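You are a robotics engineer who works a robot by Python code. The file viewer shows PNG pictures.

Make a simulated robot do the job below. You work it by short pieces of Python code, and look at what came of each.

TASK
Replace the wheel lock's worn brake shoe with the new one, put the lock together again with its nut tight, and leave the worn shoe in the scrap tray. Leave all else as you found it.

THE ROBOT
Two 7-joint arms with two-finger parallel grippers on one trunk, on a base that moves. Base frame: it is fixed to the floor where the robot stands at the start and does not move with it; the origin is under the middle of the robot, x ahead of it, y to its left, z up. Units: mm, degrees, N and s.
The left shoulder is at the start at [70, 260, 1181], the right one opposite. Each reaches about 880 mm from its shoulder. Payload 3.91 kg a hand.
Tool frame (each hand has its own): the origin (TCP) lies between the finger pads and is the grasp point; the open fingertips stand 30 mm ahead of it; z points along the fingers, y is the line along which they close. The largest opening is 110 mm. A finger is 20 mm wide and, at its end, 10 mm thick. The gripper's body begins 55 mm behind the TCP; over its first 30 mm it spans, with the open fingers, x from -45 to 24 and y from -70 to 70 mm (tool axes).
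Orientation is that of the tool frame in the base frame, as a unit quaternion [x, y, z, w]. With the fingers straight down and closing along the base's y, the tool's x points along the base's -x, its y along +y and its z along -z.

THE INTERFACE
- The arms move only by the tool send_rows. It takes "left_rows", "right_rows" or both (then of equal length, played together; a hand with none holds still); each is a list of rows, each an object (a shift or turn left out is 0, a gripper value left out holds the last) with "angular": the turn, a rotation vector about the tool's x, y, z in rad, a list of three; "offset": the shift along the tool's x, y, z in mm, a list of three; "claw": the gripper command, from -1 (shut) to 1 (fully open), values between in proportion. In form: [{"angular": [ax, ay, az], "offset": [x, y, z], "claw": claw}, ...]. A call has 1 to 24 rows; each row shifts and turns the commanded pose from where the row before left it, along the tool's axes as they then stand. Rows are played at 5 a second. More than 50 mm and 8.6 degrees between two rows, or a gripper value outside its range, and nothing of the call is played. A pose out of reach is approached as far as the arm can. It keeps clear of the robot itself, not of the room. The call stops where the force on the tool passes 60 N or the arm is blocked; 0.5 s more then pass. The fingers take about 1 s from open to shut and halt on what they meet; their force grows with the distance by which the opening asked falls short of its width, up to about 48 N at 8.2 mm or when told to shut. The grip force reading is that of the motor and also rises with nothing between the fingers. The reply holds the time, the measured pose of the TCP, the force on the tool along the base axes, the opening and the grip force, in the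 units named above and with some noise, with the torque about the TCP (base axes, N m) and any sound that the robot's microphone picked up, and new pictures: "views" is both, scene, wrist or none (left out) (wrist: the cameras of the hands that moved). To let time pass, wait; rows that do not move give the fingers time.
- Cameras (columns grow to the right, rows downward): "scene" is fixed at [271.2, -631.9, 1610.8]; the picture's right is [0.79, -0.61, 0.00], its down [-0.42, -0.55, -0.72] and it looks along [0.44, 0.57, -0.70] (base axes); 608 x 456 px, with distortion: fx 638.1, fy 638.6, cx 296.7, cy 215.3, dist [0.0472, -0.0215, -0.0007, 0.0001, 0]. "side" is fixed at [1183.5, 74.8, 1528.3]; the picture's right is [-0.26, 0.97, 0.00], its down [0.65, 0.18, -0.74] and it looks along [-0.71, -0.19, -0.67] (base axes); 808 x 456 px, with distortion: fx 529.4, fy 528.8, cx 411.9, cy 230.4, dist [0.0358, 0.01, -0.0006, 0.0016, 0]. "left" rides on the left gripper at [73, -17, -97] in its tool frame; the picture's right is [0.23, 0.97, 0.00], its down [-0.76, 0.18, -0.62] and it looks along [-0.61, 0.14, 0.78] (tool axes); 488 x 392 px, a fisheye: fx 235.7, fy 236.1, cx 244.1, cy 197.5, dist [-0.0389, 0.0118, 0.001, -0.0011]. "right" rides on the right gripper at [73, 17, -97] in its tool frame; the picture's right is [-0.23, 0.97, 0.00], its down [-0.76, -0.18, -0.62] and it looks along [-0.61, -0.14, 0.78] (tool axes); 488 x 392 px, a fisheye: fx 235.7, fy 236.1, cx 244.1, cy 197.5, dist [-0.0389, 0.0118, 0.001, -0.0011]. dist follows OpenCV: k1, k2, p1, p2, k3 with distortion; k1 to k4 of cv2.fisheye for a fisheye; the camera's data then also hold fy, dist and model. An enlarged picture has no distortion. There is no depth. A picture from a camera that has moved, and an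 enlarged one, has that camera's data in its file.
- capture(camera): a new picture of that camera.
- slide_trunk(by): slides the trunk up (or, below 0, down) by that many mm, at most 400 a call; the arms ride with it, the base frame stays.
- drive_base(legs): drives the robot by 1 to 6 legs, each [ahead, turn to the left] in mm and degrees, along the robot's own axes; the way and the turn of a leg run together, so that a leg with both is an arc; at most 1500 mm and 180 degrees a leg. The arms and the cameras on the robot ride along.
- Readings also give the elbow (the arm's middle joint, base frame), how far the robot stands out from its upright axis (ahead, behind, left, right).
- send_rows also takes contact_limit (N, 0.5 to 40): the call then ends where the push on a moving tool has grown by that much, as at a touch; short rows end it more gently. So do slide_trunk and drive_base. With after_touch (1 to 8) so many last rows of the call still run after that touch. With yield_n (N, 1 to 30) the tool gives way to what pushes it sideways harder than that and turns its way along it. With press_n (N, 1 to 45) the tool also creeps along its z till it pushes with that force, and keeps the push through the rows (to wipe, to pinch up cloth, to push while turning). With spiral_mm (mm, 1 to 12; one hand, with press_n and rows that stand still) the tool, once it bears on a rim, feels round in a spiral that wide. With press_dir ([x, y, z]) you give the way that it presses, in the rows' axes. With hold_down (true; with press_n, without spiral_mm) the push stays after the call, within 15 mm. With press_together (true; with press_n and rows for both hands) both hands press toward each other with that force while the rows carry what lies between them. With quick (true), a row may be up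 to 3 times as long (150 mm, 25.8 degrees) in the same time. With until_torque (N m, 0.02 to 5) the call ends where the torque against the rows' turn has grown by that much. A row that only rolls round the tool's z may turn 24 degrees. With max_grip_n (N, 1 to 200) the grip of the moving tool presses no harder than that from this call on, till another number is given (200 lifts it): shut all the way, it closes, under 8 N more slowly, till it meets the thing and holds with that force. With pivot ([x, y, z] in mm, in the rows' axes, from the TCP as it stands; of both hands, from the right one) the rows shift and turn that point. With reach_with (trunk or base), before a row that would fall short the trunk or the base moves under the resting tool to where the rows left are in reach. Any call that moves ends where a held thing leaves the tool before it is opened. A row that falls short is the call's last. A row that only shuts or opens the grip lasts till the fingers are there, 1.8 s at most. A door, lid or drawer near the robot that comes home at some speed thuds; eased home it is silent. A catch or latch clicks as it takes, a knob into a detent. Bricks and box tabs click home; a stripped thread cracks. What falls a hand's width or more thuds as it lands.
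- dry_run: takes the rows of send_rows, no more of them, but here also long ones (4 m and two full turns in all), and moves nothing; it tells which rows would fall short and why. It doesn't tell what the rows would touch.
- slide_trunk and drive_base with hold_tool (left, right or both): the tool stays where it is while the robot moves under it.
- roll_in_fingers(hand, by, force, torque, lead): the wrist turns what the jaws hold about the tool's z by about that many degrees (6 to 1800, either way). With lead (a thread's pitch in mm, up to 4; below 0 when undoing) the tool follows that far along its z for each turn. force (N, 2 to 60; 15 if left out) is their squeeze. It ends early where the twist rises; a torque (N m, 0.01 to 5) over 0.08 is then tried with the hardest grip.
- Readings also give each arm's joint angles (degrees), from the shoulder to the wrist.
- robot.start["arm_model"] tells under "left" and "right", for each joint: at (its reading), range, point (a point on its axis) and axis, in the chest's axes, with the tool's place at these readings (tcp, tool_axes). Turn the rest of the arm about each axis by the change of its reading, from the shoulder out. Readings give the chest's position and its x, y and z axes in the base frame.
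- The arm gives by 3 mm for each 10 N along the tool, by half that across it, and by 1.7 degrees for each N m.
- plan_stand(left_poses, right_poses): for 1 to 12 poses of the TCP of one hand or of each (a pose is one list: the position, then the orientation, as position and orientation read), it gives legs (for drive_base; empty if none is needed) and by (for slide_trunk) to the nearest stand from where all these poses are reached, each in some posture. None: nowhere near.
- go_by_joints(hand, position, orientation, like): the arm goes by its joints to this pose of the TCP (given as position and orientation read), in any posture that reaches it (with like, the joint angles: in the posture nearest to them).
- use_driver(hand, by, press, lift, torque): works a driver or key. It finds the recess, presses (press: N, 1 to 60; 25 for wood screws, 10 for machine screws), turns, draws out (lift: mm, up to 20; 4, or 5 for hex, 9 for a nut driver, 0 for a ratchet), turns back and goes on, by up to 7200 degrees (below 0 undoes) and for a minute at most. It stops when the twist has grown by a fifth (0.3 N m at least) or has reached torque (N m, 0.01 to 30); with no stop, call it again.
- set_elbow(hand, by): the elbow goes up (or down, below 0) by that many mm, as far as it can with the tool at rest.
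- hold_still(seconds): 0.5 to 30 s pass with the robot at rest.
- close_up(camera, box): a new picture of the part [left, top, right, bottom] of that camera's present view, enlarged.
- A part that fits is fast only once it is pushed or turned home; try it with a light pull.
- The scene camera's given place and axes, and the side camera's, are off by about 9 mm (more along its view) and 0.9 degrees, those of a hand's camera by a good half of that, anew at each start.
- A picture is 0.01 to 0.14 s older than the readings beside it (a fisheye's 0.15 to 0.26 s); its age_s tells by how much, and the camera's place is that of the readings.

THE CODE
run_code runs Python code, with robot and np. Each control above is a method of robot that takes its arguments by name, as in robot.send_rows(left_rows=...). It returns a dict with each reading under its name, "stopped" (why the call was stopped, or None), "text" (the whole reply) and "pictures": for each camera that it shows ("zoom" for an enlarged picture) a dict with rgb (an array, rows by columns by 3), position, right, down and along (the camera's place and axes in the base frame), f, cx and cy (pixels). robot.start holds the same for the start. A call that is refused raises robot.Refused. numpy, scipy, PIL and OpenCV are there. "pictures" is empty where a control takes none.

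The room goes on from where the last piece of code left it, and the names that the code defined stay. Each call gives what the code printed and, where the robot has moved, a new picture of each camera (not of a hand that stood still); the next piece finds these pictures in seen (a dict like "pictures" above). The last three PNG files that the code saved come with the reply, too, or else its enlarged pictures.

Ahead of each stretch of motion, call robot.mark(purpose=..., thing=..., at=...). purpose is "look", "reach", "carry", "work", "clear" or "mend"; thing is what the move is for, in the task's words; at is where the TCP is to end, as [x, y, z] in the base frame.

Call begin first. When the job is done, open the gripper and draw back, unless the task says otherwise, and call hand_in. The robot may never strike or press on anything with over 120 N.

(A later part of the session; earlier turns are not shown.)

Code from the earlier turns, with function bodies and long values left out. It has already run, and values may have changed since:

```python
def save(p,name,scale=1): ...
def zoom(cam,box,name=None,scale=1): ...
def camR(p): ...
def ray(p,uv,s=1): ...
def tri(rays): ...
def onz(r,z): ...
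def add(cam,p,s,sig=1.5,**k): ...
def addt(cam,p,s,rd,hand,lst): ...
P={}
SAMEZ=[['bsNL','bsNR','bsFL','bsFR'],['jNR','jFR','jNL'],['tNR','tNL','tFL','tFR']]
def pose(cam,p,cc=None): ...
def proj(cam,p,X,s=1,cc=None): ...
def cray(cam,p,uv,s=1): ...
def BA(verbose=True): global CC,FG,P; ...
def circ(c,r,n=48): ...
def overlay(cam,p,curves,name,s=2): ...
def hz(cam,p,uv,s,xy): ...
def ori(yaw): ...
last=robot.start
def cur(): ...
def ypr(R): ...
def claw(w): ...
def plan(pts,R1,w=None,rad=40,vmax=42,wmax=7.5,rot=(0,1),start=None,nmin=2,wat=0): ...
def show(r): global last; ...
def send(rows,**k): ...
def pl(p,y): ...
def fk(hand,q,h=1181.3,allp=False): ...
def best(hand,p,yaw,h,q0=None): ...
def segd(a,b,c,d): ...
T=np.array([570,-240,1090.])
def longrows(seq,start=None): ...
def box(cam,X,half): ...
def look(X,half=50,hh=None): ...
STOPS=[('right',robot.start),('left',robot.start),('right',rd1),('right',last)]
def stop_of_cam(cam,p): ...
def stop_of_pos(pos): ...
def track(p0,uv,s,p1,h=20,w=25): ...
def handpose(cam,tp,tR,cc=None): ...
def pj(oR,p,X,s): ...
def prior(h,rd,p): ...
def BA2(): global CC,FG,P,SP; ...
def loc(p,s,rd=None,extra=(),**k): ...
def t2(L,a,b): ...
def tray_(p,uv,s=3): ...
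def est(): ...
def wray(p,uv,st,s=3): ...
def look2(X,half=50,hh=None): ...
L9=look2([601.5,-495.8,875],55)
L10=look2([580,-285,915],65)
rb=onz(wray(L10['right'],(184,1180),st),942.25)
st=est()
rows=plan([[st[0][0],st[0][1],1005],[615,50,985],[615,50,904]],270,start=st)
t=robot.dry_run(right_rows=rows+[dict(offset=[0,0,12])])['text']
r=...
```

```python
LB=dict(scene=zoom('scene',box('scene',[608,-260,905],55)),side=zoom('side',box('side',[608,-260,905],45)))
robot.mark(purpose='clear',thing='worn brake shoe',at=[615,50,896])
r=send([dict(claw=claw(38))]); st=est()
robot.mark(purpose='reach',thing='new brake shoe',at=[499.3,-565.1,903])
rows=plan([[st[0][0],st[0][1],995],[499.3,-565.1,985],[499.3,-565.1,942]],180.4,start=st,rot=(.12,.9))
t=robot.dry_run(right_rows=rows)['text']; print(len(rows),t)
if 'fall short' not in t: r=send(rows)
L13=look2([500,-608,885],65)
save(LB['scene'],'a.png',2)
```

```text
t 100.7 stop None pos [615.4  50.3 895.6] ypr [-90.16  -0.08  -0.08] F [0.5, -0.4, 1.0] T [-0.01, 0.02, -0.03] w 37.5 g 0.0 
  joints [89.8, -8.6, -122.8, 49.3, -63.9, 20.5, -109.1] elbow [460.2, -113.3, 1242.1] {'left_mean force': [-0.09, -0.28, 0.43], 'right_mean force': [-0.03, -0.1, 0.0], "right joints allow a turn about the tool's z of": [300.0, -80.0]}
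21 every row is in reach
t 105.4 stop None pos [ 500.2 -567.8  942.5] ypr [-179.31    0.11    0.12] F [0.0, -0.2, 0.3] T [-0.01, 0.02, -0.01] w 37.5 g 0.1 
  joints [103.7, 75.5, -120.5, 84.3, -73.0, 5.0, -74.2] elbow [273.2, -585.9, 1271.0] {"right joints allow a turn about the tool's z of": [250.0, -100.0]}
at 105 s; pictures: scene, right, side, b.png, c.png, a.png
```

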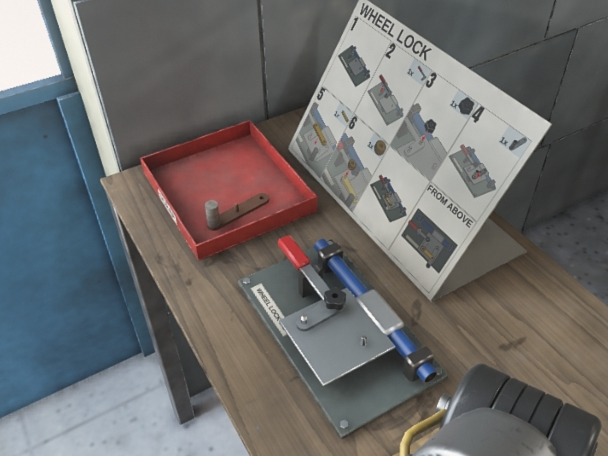

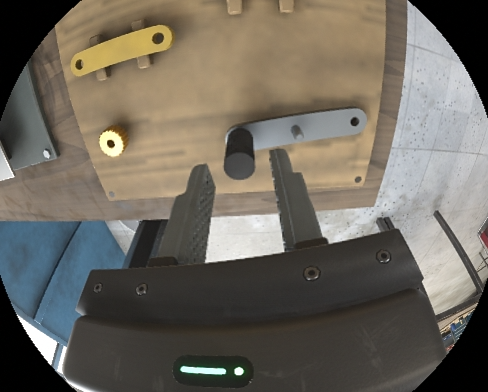

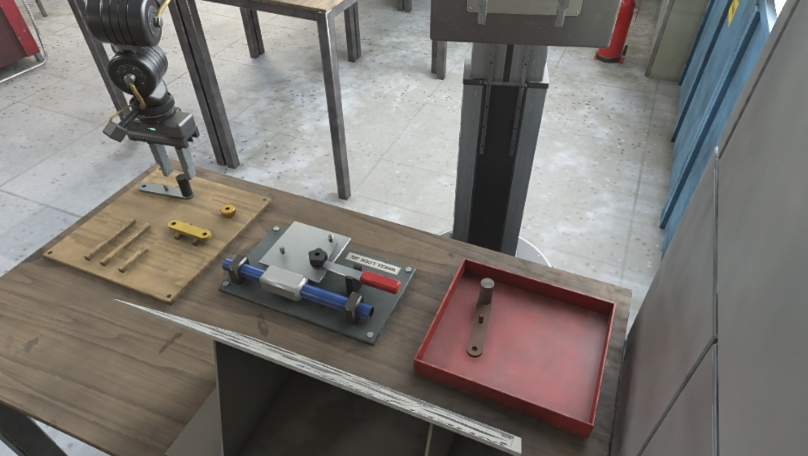

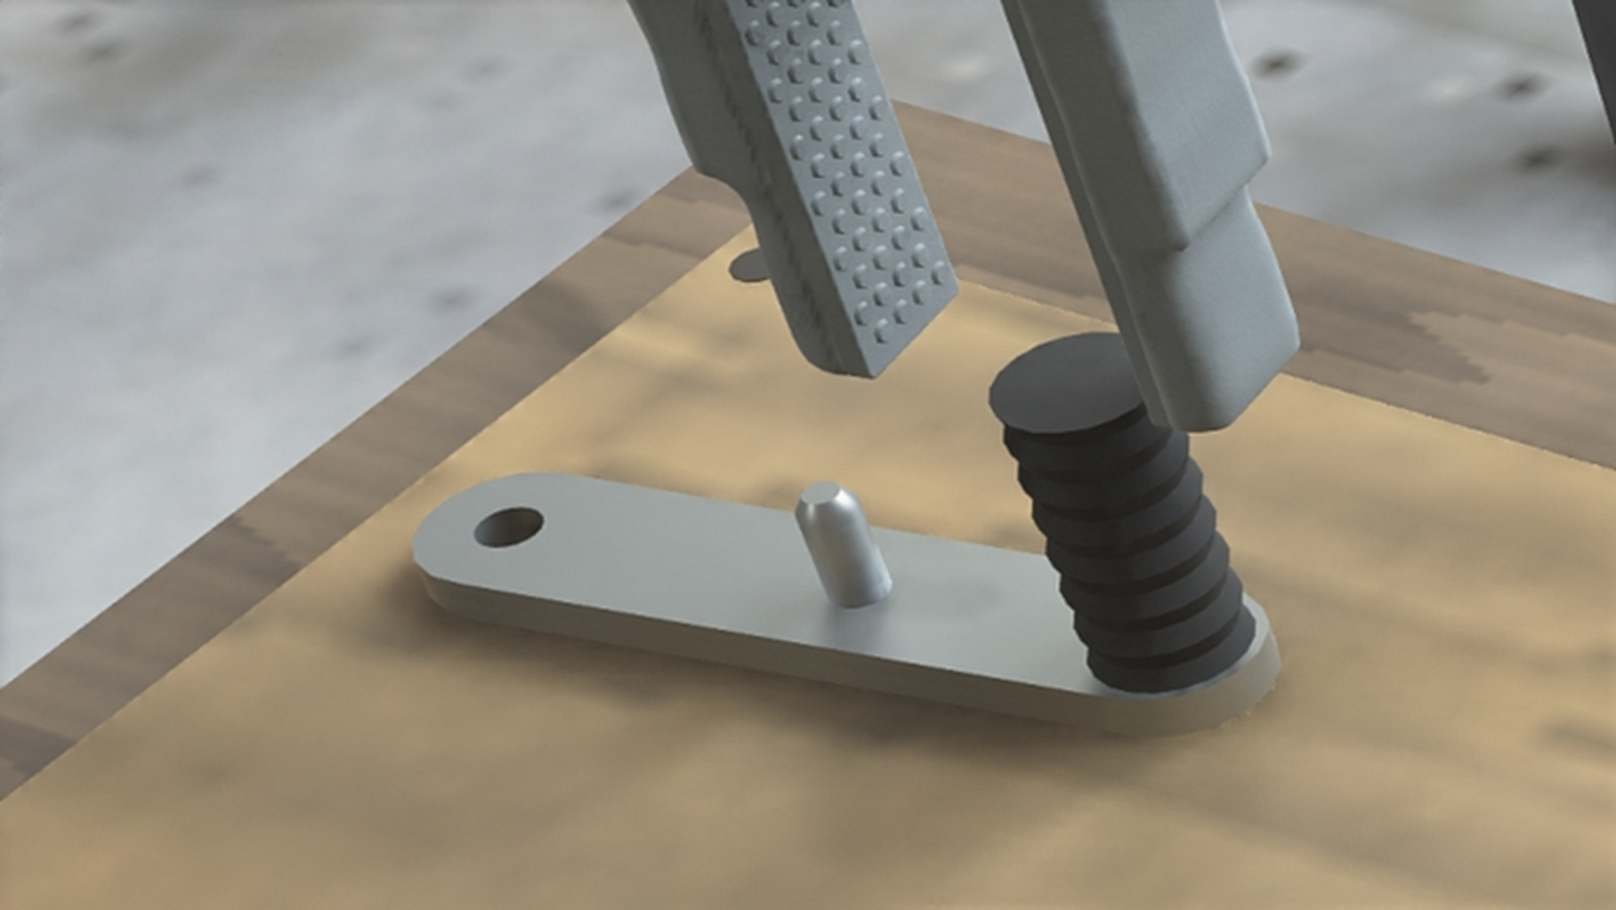

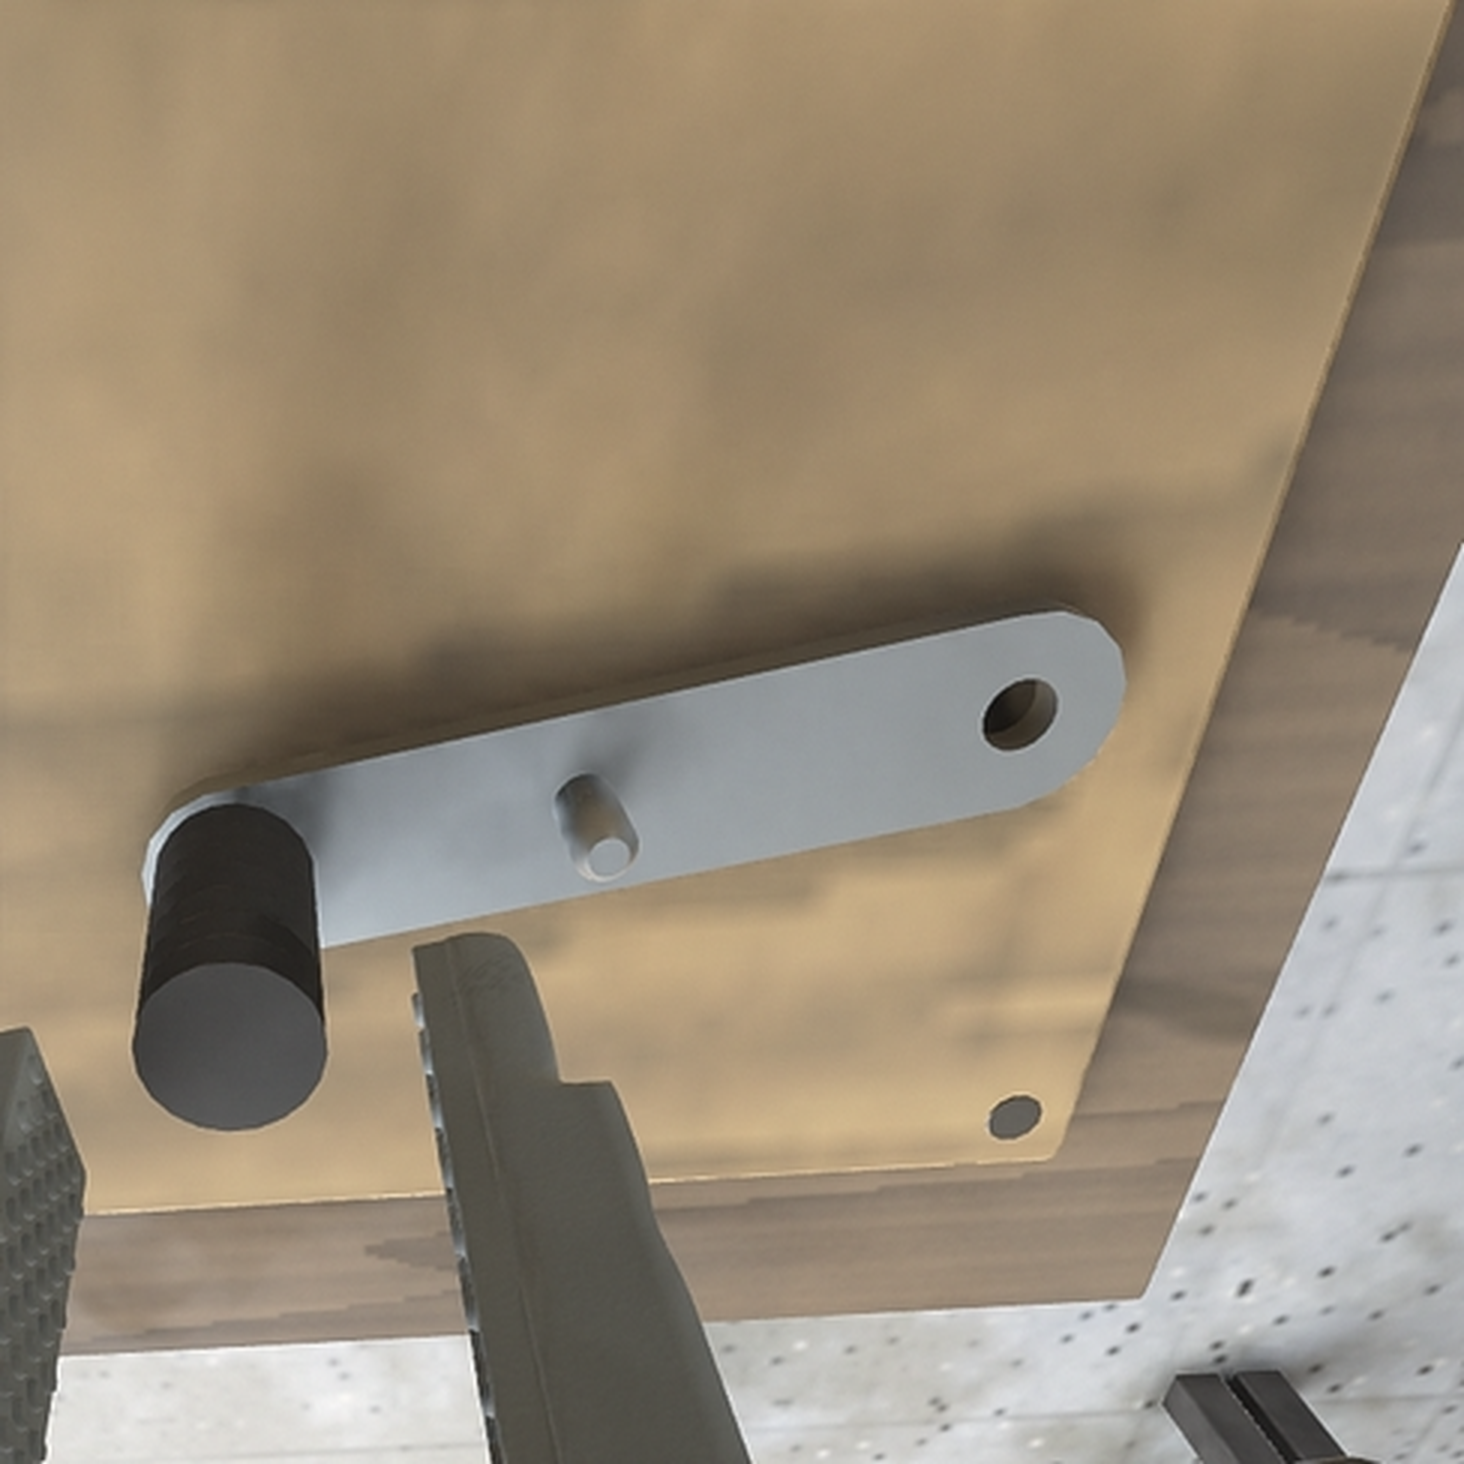

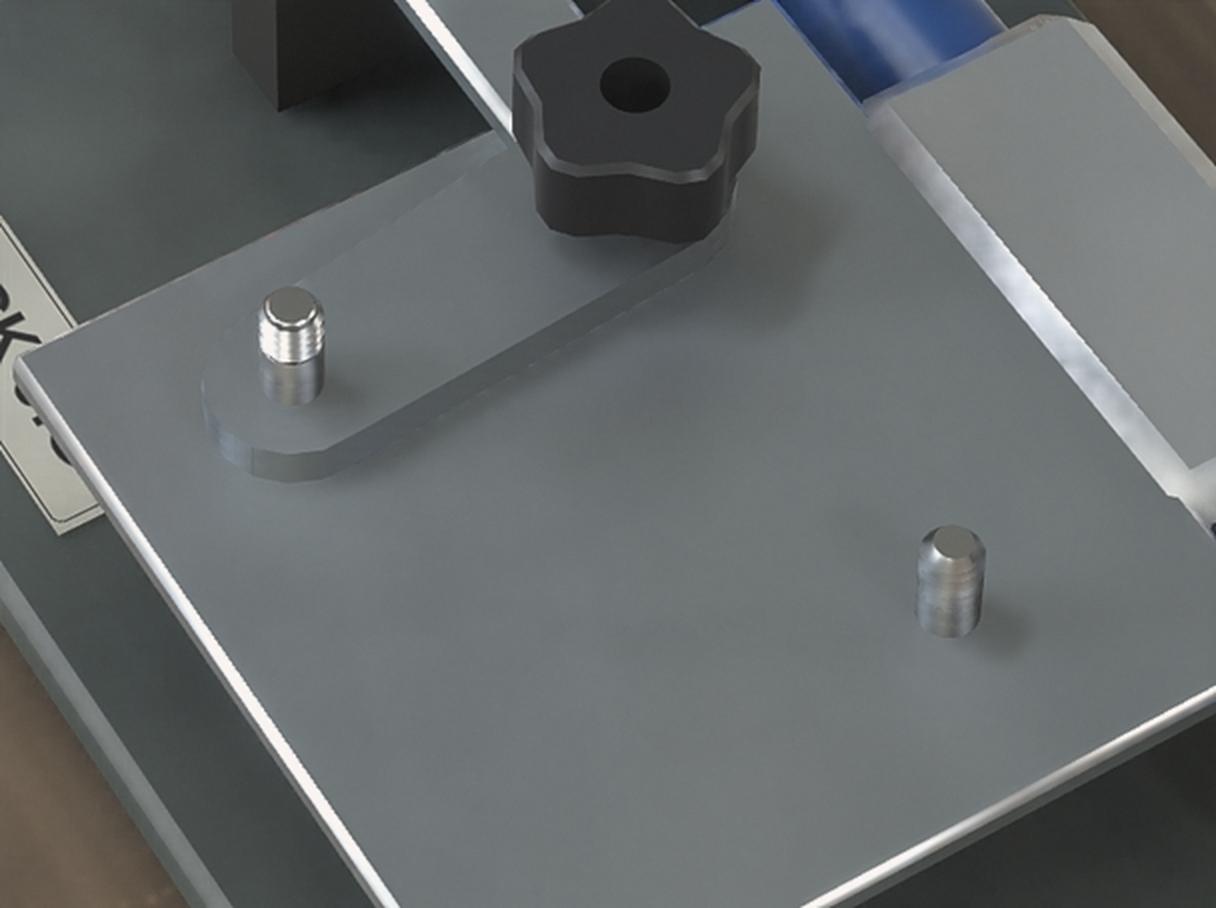

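```python
M1=zoom('right',[65,20,180,85],'a.png',3); M2=zoom('right',[35,120,135,205],'b.png',3); M3=zoom('side',[160,195,245,248],'c.png',2)
```

```text
at 105 s; pictures: a.png, b.png, c.png
```

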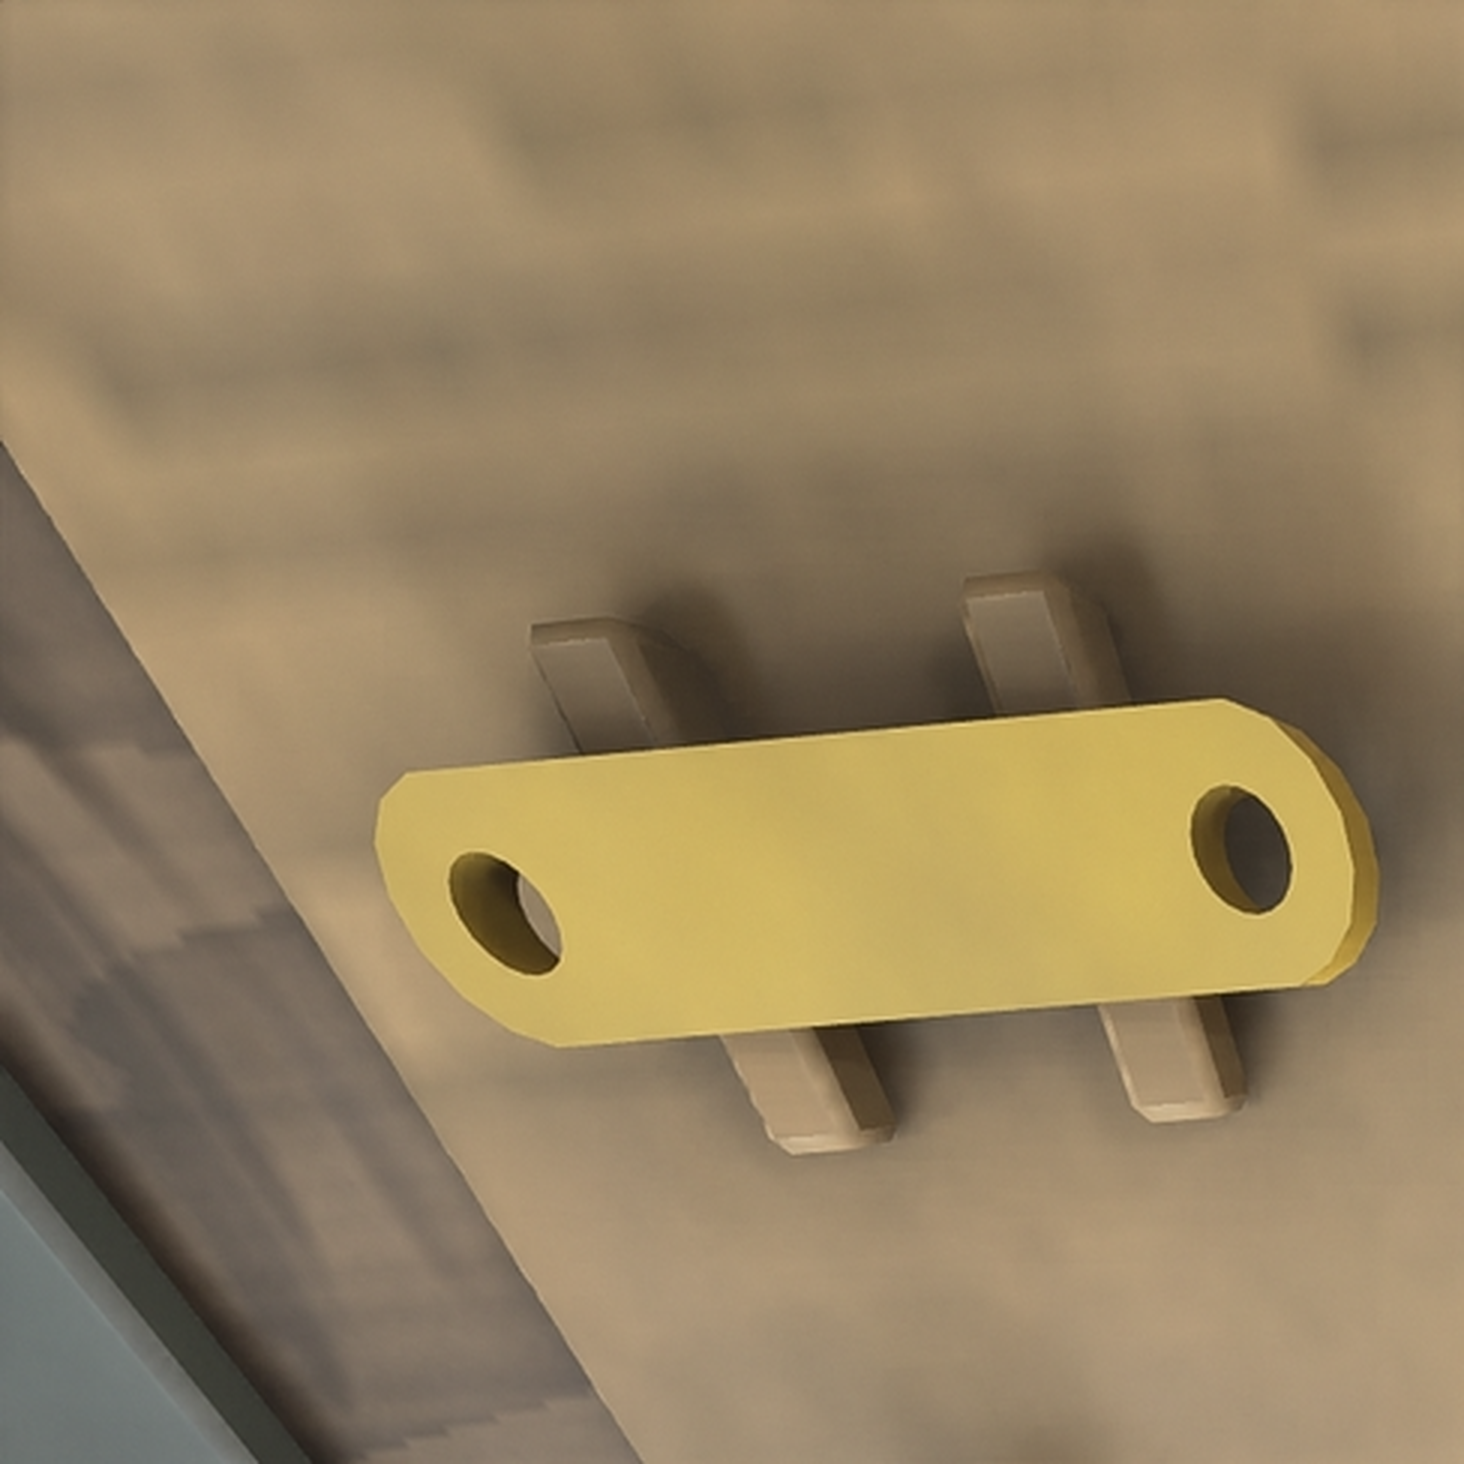

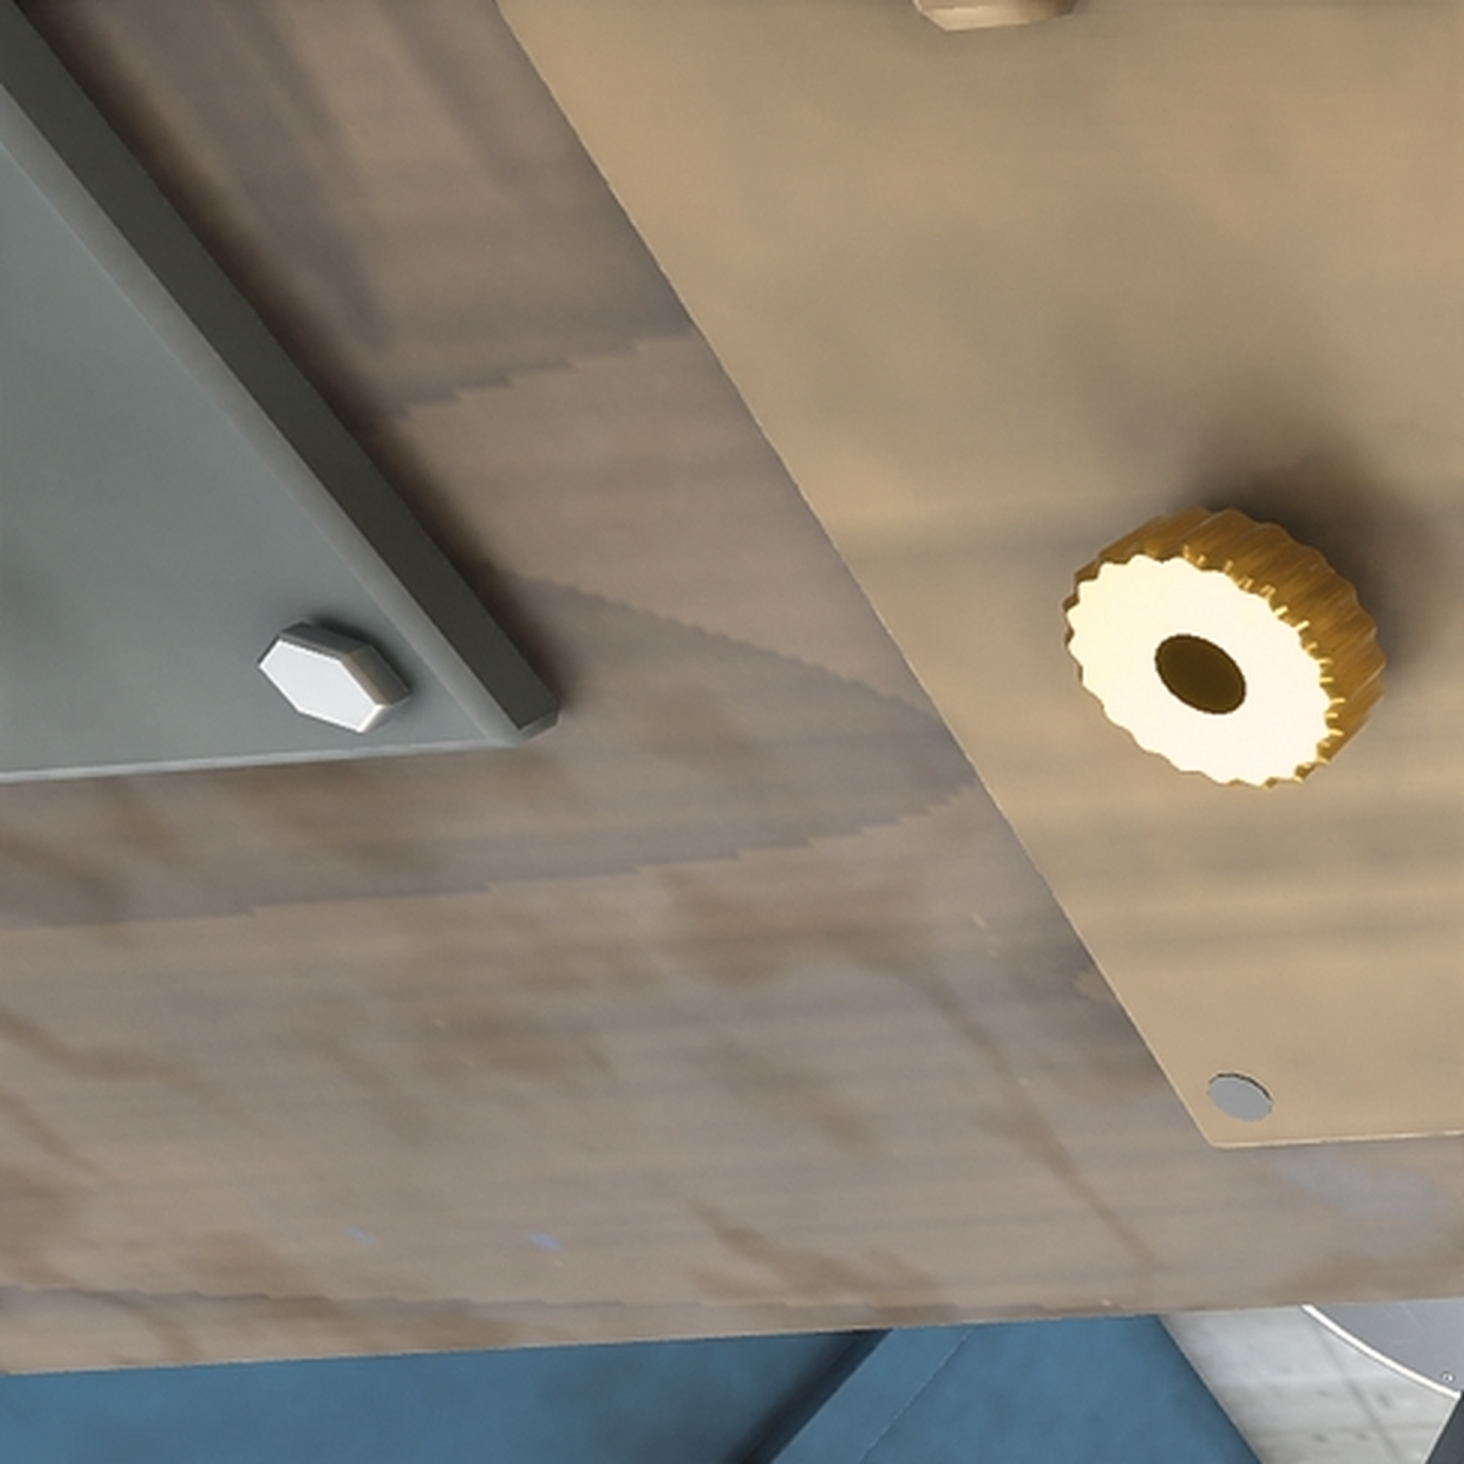

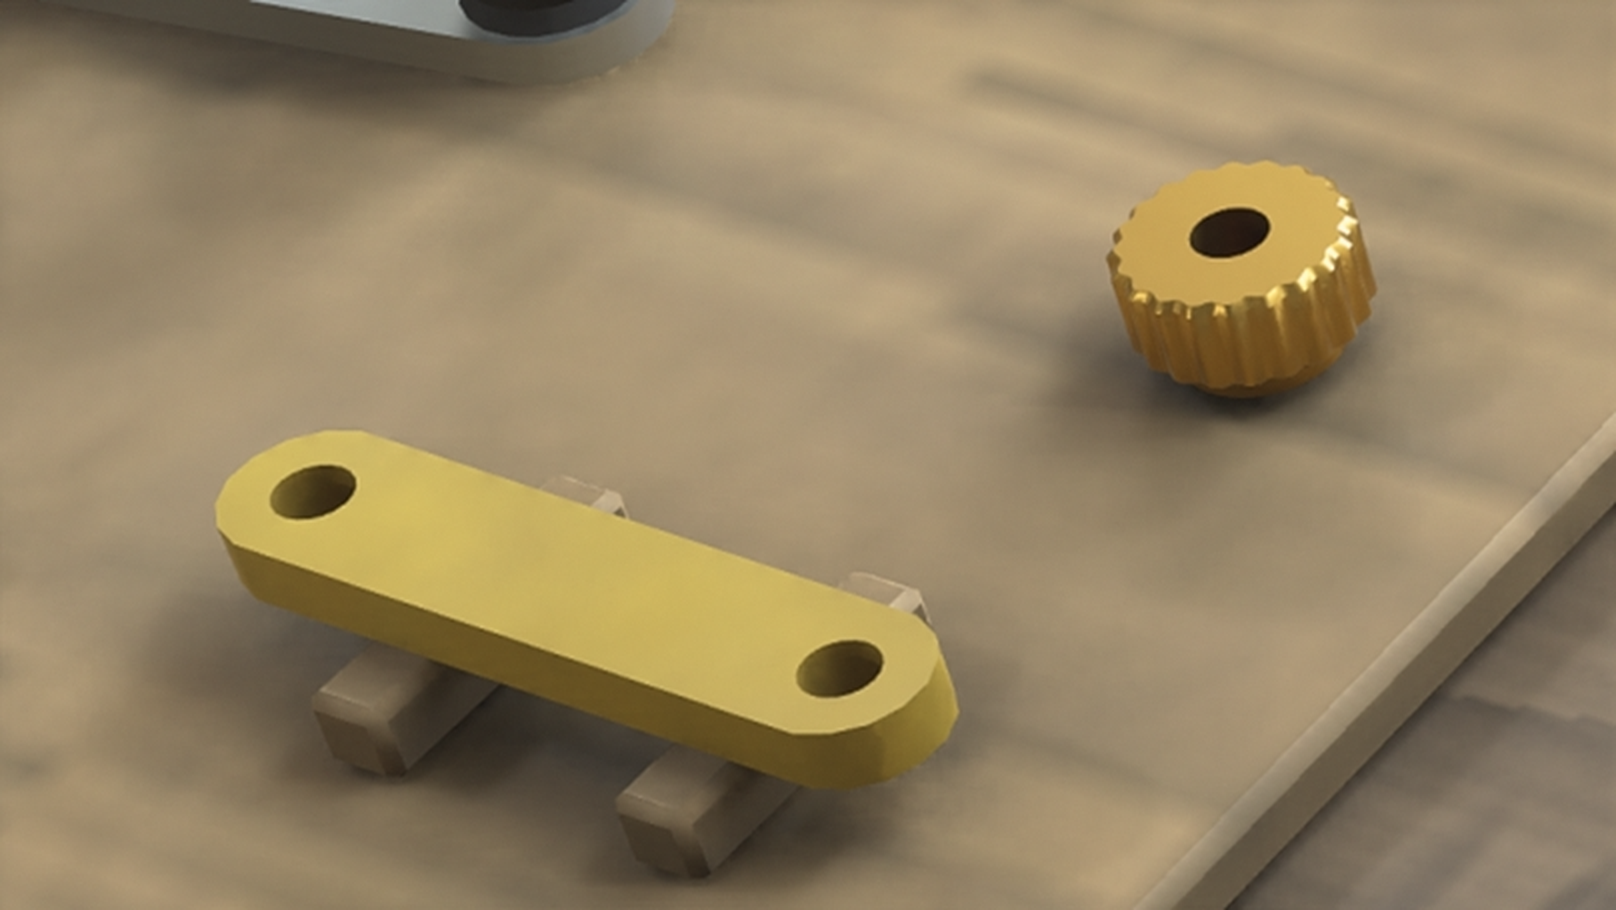

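```python
add('right',L13['right'],3,2,rub2=(230,1047),pin2=(610,857),hole2=(1020,715),bsNR=(1015,1117))
add('right',M1,3,2,lkA=(506,915),lkB=(1242,851)); add('right',M2,3,2,nutp=(1201,675),bsNL=(1240,1097),jNR=(319,684))
add('side',M3,2,lkA=(840,668),lkB=(313,492),nutp=(1230,233)); add('side',L13['side'],2,hole2=(509,527),pin2=(820,493))
addt('side',L13['side'],2,last,'right',[(1,1,(874,379)),(-1,1,(959,291))]); STOPS.append(('right',last))
add('right',L10['right'],3,2,studb=(563,288),piv=(937,884),knob=(1199,119),bsFL=(1287,1350)); add('side',L10['side'],2,studb=(1206,571)); add('scene',LB['scene'],2,studb=(291,305),piv=(953,543),knob=(634,85))
addt('side',L10['side'],2,L10['rd'],'right',[(1,-1,(1012,83))]); STOPS.append(('right',L10['rd']))
SAMEZ.append(['lkA','lkB'])
BA2()
```

```text
res right jNR [ 1.44 -3.48] [ 0.23 -0.55]
  tres right 1 -1 [ 2.66 -4.58] [ 0.31 -0.53]
  tres right -1 -1 [ 0.41 -3.34] [ 0.05 -0.41]
  tres right 1 1 [-5.98 -0.08] [-0.64 -0.01]
  tres right 1 -1 [ 0.63 -4.41] [ 0.07 -0.52]
  tres side -1 -1 [ 0.73 -4.46] [ 0.09 -0.54]
  tres side 1 -1 [-4.34 -1.56] [-0.64 -0.23]
cost 82.23694153787754 209 FG [ 9.57 29.98  1.11]
scene [ 1.03 -0.88  4.88 -0.44 -0.26  1.41]
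side [-0.5   1.74 -4.73 -0.39  0.43  0.3 ]
right [ 1.31 -3.47 -2.41 -0.25  0.22 -0.06]
left [-1.38  2.22  2.47 -0.06 -0.3   0.02]
stop 0 [ 352.67 -450.93 1117.99] [0.04 0.   0.05] [ 0.01 -0.11  0.3   0.    0.01 -0.01]
stop 1 [ 316.25  -17.34 1144.16] [ 0.    0.01 -0.01] [-0.2  -0.24 -0.09 -0.01  0.01  0.  ]
stop 2 [ 411.07 -397.51 1197.03] [7.97 0.15 0.04] [-0.19  0.23  0.19 -0.03 -0.    0.03]
stop 3 [ 587.76 -222.52  966.93] [81.99 -0.16  0.01] [-0.32  0.2  -0.38 -0.    0.01  0.01]
stop 4 [ 588.55 -224.02  942.21] [82.03 -0.16 -0.01] [ 0.74 -0.41  1.3  -0.01 -0.01  0.03]
stop 5 [ 584.25 -257.97  950.06] [-98.53  -0.07   0.33] [-0.61 -0.45 -0.56 -0.06  0.01  0.01]
stop 6 [ 588.02 -224.17  944.65] [-97.82   0.04   0.08] [-0.15  0.81 -0.84  0.04 -0.03  0.07]
stop 7 [ 500.02 -566.52  941.36] [-179.31    0.08   -0.03] [-0.11  0.71  0.09  0.11  0.02 -0.05]
stop 8 [ 533.1  -291.46  962.58] [-92.2   -0.12   0.35] [ 1.15 -0.64  0.25  0.   -0.06 -0.09]
bsFL [ 738.6  -452.46  859.54]
bsFR [ 701.61 -709.82  859.49]
bsNL [ 471.41 -414.42  859.51]
bsNR [ 434.44 -671.65  859.52]
cardR [ 925.7  -304.42 1113.5 ]
hole2 [ 500.21 -662.76  865.24]
jFR [ 693.33 -374.38  863.  ]
jNL [584.36 -88.68 863.08]
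jNR [ 546.78 -353.24  863.13]
knob [ 639.71 -226.32  918.13]
lkA [ 606.45 -461.19  877.1 ]
lkB [ 595.96 -530.46  877.02]
nut [ 587.61 -223.96  924.22]
nutb [ 587.64 -223.79  925.31]
nutp [ 530.5  -458.52  875.11]
pFR [ 659.17 -325.16  893.03]
pin2 [ 500.27 -610.64  881.06]
piv [ 629.84 -295.51  908.06]
rub [ 532.51 -291.76  942.23]
rub2 [ 499.64 -565.42  906.93]
spin [ 577.7  -292.97  916.  ]
spinb [ 577.78 -293.09  916.02]
stud [ 587.68 -223.87  914.87]
studb [ 587.62 -223.69  915.1 ]
tFL [806.93 216.1  883.92]
tFR [770.94 -29.29 883.96]
tNL [591.15 248.37 883.91]
tNR [554.8    2.81 883.91]
at 105 s; pictures: none, as the robot has not moved
```

```python
d=P['hole2']-P['rub2']; y=np.degrees(np.arctan2(d[1],d[0]))+270; print(y)
r=send(plan([[P['rub2'][0],P['rub2'][1],902.5]],y,start=SP[7],vmax=12)+[dict(claw=-1)])
L14=look2([500,-608,880],65)
```

```text
180.3370930362874
t 107.3 stop None pos [ 499.4 -565.9  902.4] ypr [-179.89    0.      0.  ] F [0.7, 0.7, 0.6] T [-0.02, 0.0, -0.01] w 19.6 g 47.3 
  joints [97.1, 74.1, -121.1, 82.7, -66.1, 4.9, -73.2] elbow [284.8, -582.8, 1260.9] {"right joints allow a turn about the tool's z of": [250.0, -100.0]}
at 107 s; pictures: scene, right, side, b.png, c.png
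```

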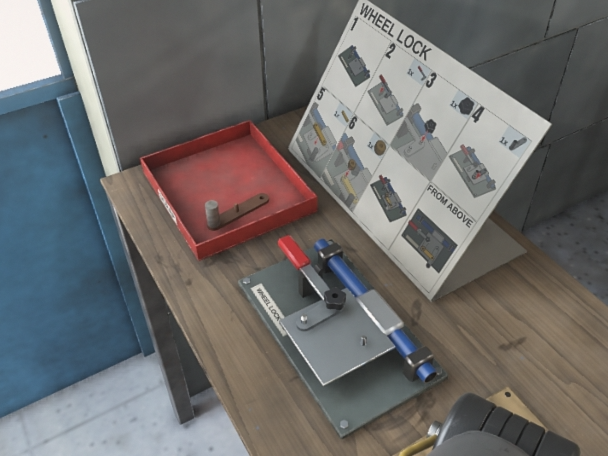

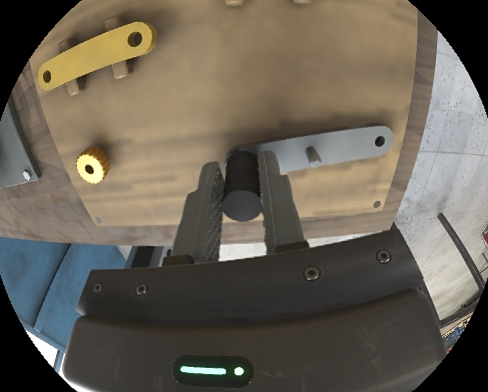

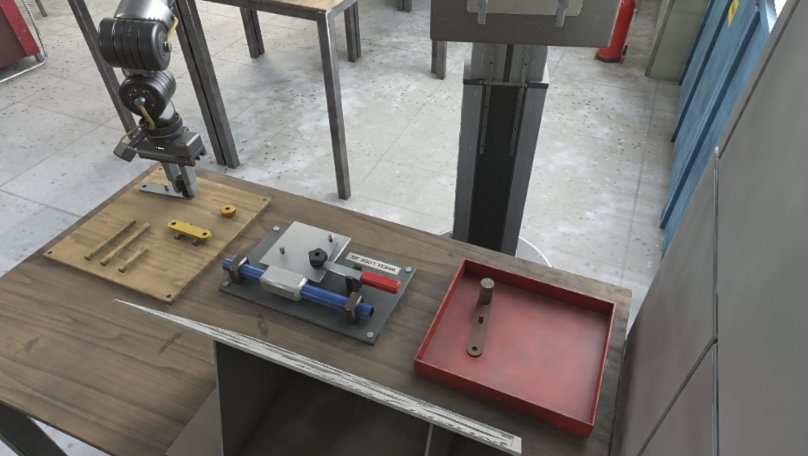

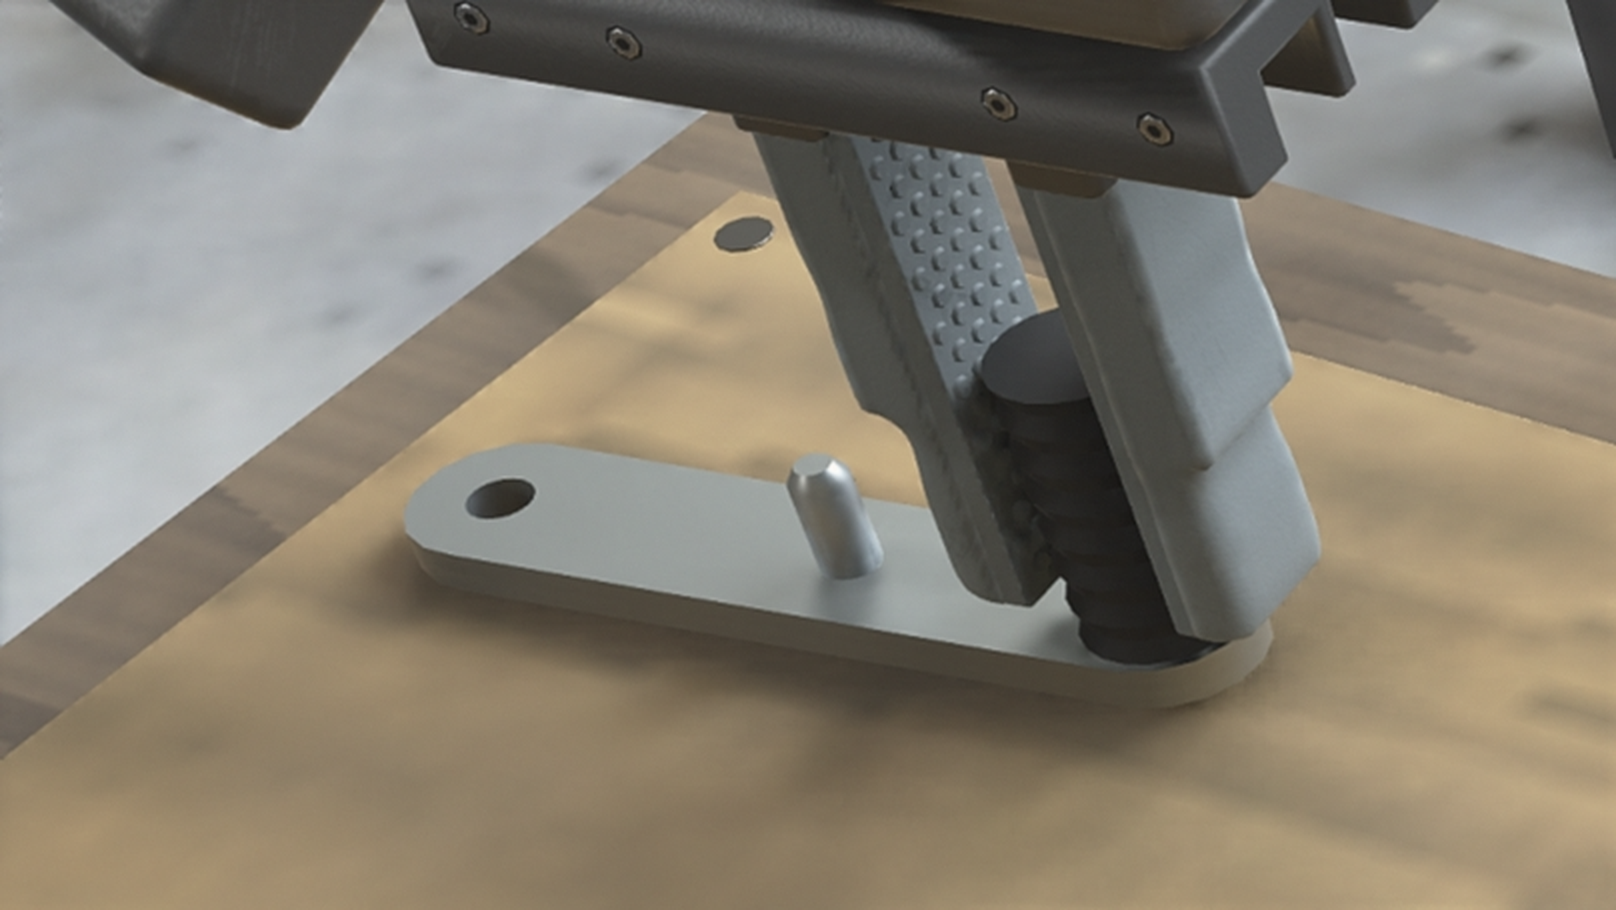

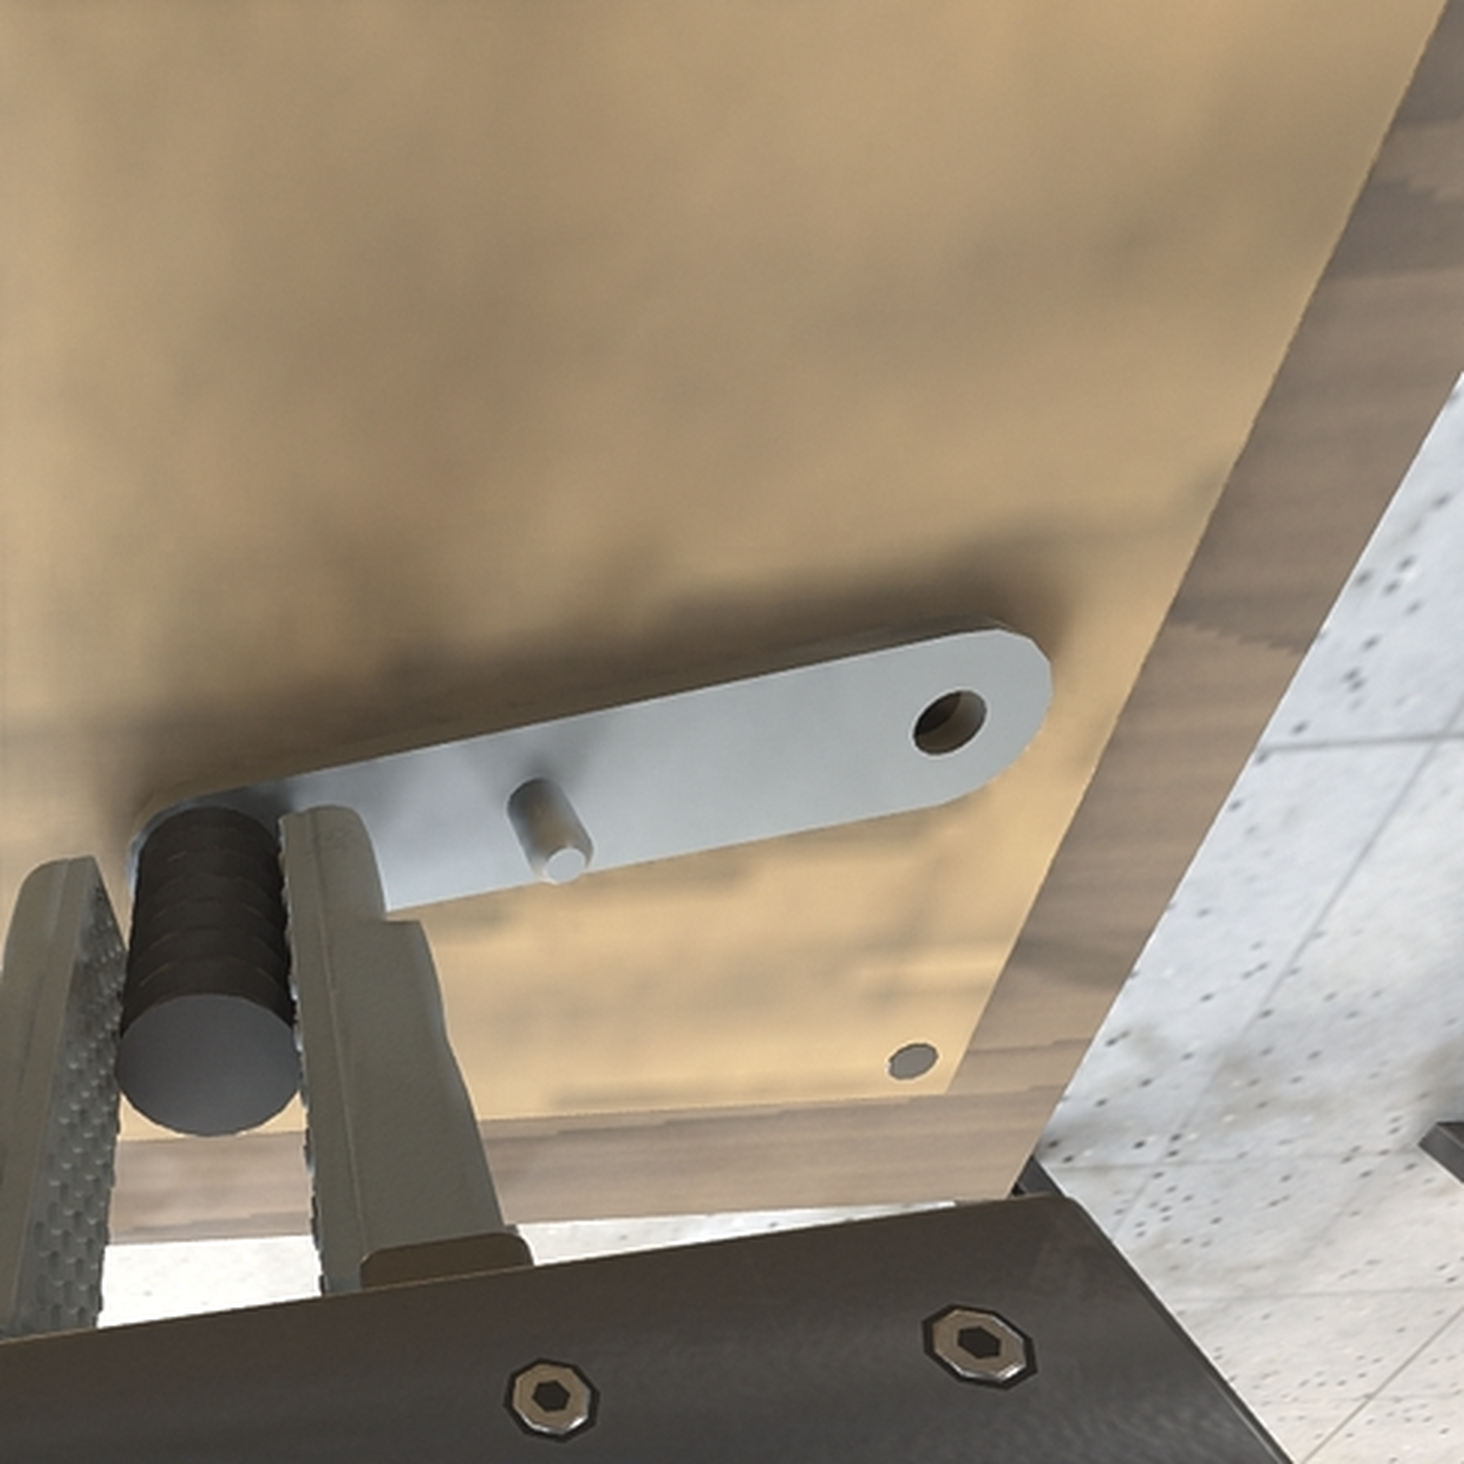

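```python
P['h']=onz(cray('side',L14['side'],(501,498),2),865.2); P['p']=onz(cray('side',L14['side'],(812,464),2),881.05); print(P['h'],P['p'])
st=loc(L14['right'],3,h=(949,723),p=(565,863),bsNR=(912,1061),extra=[('side',L14['side'],1,1,(1032,607))])
HT=st[1].inv().apply(P['h']-st[0]); PT=st[1].inv().apply(P['p']-st[0]); print(HT,PT)
d=P['piv']-P['spinb']; SA=np.degrees(np.arctan2(d[1],d[0])); v=ori(0).apply(HT-PT); y=SA-np.degrees(np.arctan2(v[1],v[0])); print(SA,y)
T=np.r_[P['piv'][:2],920.5]-ori(y).apply(HT); print(T)
robot.mark(purpose='carry',thing='new brake shoe',at=[float(T[0]),float(T[1]),937])
rows=plan([[st[0][0],st[0][1],985],[T[0],T[1],1005],T],y,start=st,rot=(.1,.85),wmax=8.2)
t=robot.dry_run(right_rows=rows)['text']; print(len(rows),t)
if 'fall short' not in t: r=send(rows+[{}])
L15=look2([585,-275,920],65)
```

```text
[ 500.2  -661.67  865.2 ] [ 500.21 -609.71  881.05]
Traceback (most recent call last):
  File "code38", line 3, in <module>
    st=loc(L14['right'],3,h=(949,723),p=(565,863),bsNR=(912,1061),extra=[('side',L14['side'],1,1,(1032,607))])
TypeError: loc() got multiple values for argument 'p'
at 107 s; pictures: none, as the robot has not moved
```

```python
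P['pn']=P['p']
st=loc(L14['right'],3,h=(949,723),pn=(565,863),bsNR=(912,1061),extra=[('side',L14['side'],1,1,(1032,607))])
HT=st[1].inv().apply(P['h']-st[0]); PT=st[1].inv().apply(P['p']-st[0]); print(HT,PT)
assert np.linalg.norm(HT-[0,97.4,37.3])<3
d=P['piv']-P['spinb']; SA=np.degrees(np.arctan2(d[1],d[0])); v=ori(0).apply(HT-PT); y=SA-np.degrees(np.arctan2(v[1],v[0])); print(SA,y)
T=np.r_[P['piv'][:2],920.5]-ori(y).apply(HT); print(T)
robot.mark(purpose='carry',thing='new brake shoe',at=[float(T[0]),float(T[1]),937])
rows=plan([[st[0][0],st[0][1],985],[T[0],T[1],1005],T],y,start=st,rot=(.1,.85),wmax=8.2)
t=robot.dry_run(right_rows=rows)['text']; print(len(rows),t)
if 'fall short' not in t: r=send(rows+[dict(offset=[0,0,0])])
L15=look2([585,-275,920],65)
```

```text
loc [ 499.96 -563.46  901.59] [-179.74   -0.01   -0.07] res [ 0.86  2.31 -0.81  1.01 -0.11  0.89 -3.5   0.41 -0.51  0.34  2.21 -1.36  2.29  1.15]
[-0.2  98.25 36.27] [ 0.05 46.28 20.49]
-2.664401916631481 -92.3908693704152
[ 531.69 -291.21  956.77]
17 every row is in reach
t 111.1 stop None pos [ 532.8 -292.9  956.6] ypr [-92.27   0.08   0.08] F [0.4, 0.3, -0.6] T [-0.02, 0.02, 0.02] w 19.7 g 47.9 
  joints [103.7, 48.2, -120.2, 107.7, -68.3, 2.7, -112.1] elbow [406.8, -474.1, 1311.6] {"right joints allow a turn about the tool's z of": [280.0, -60.0]}
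at 111 s; pictures: scene, right, side, b.png, c.png
```

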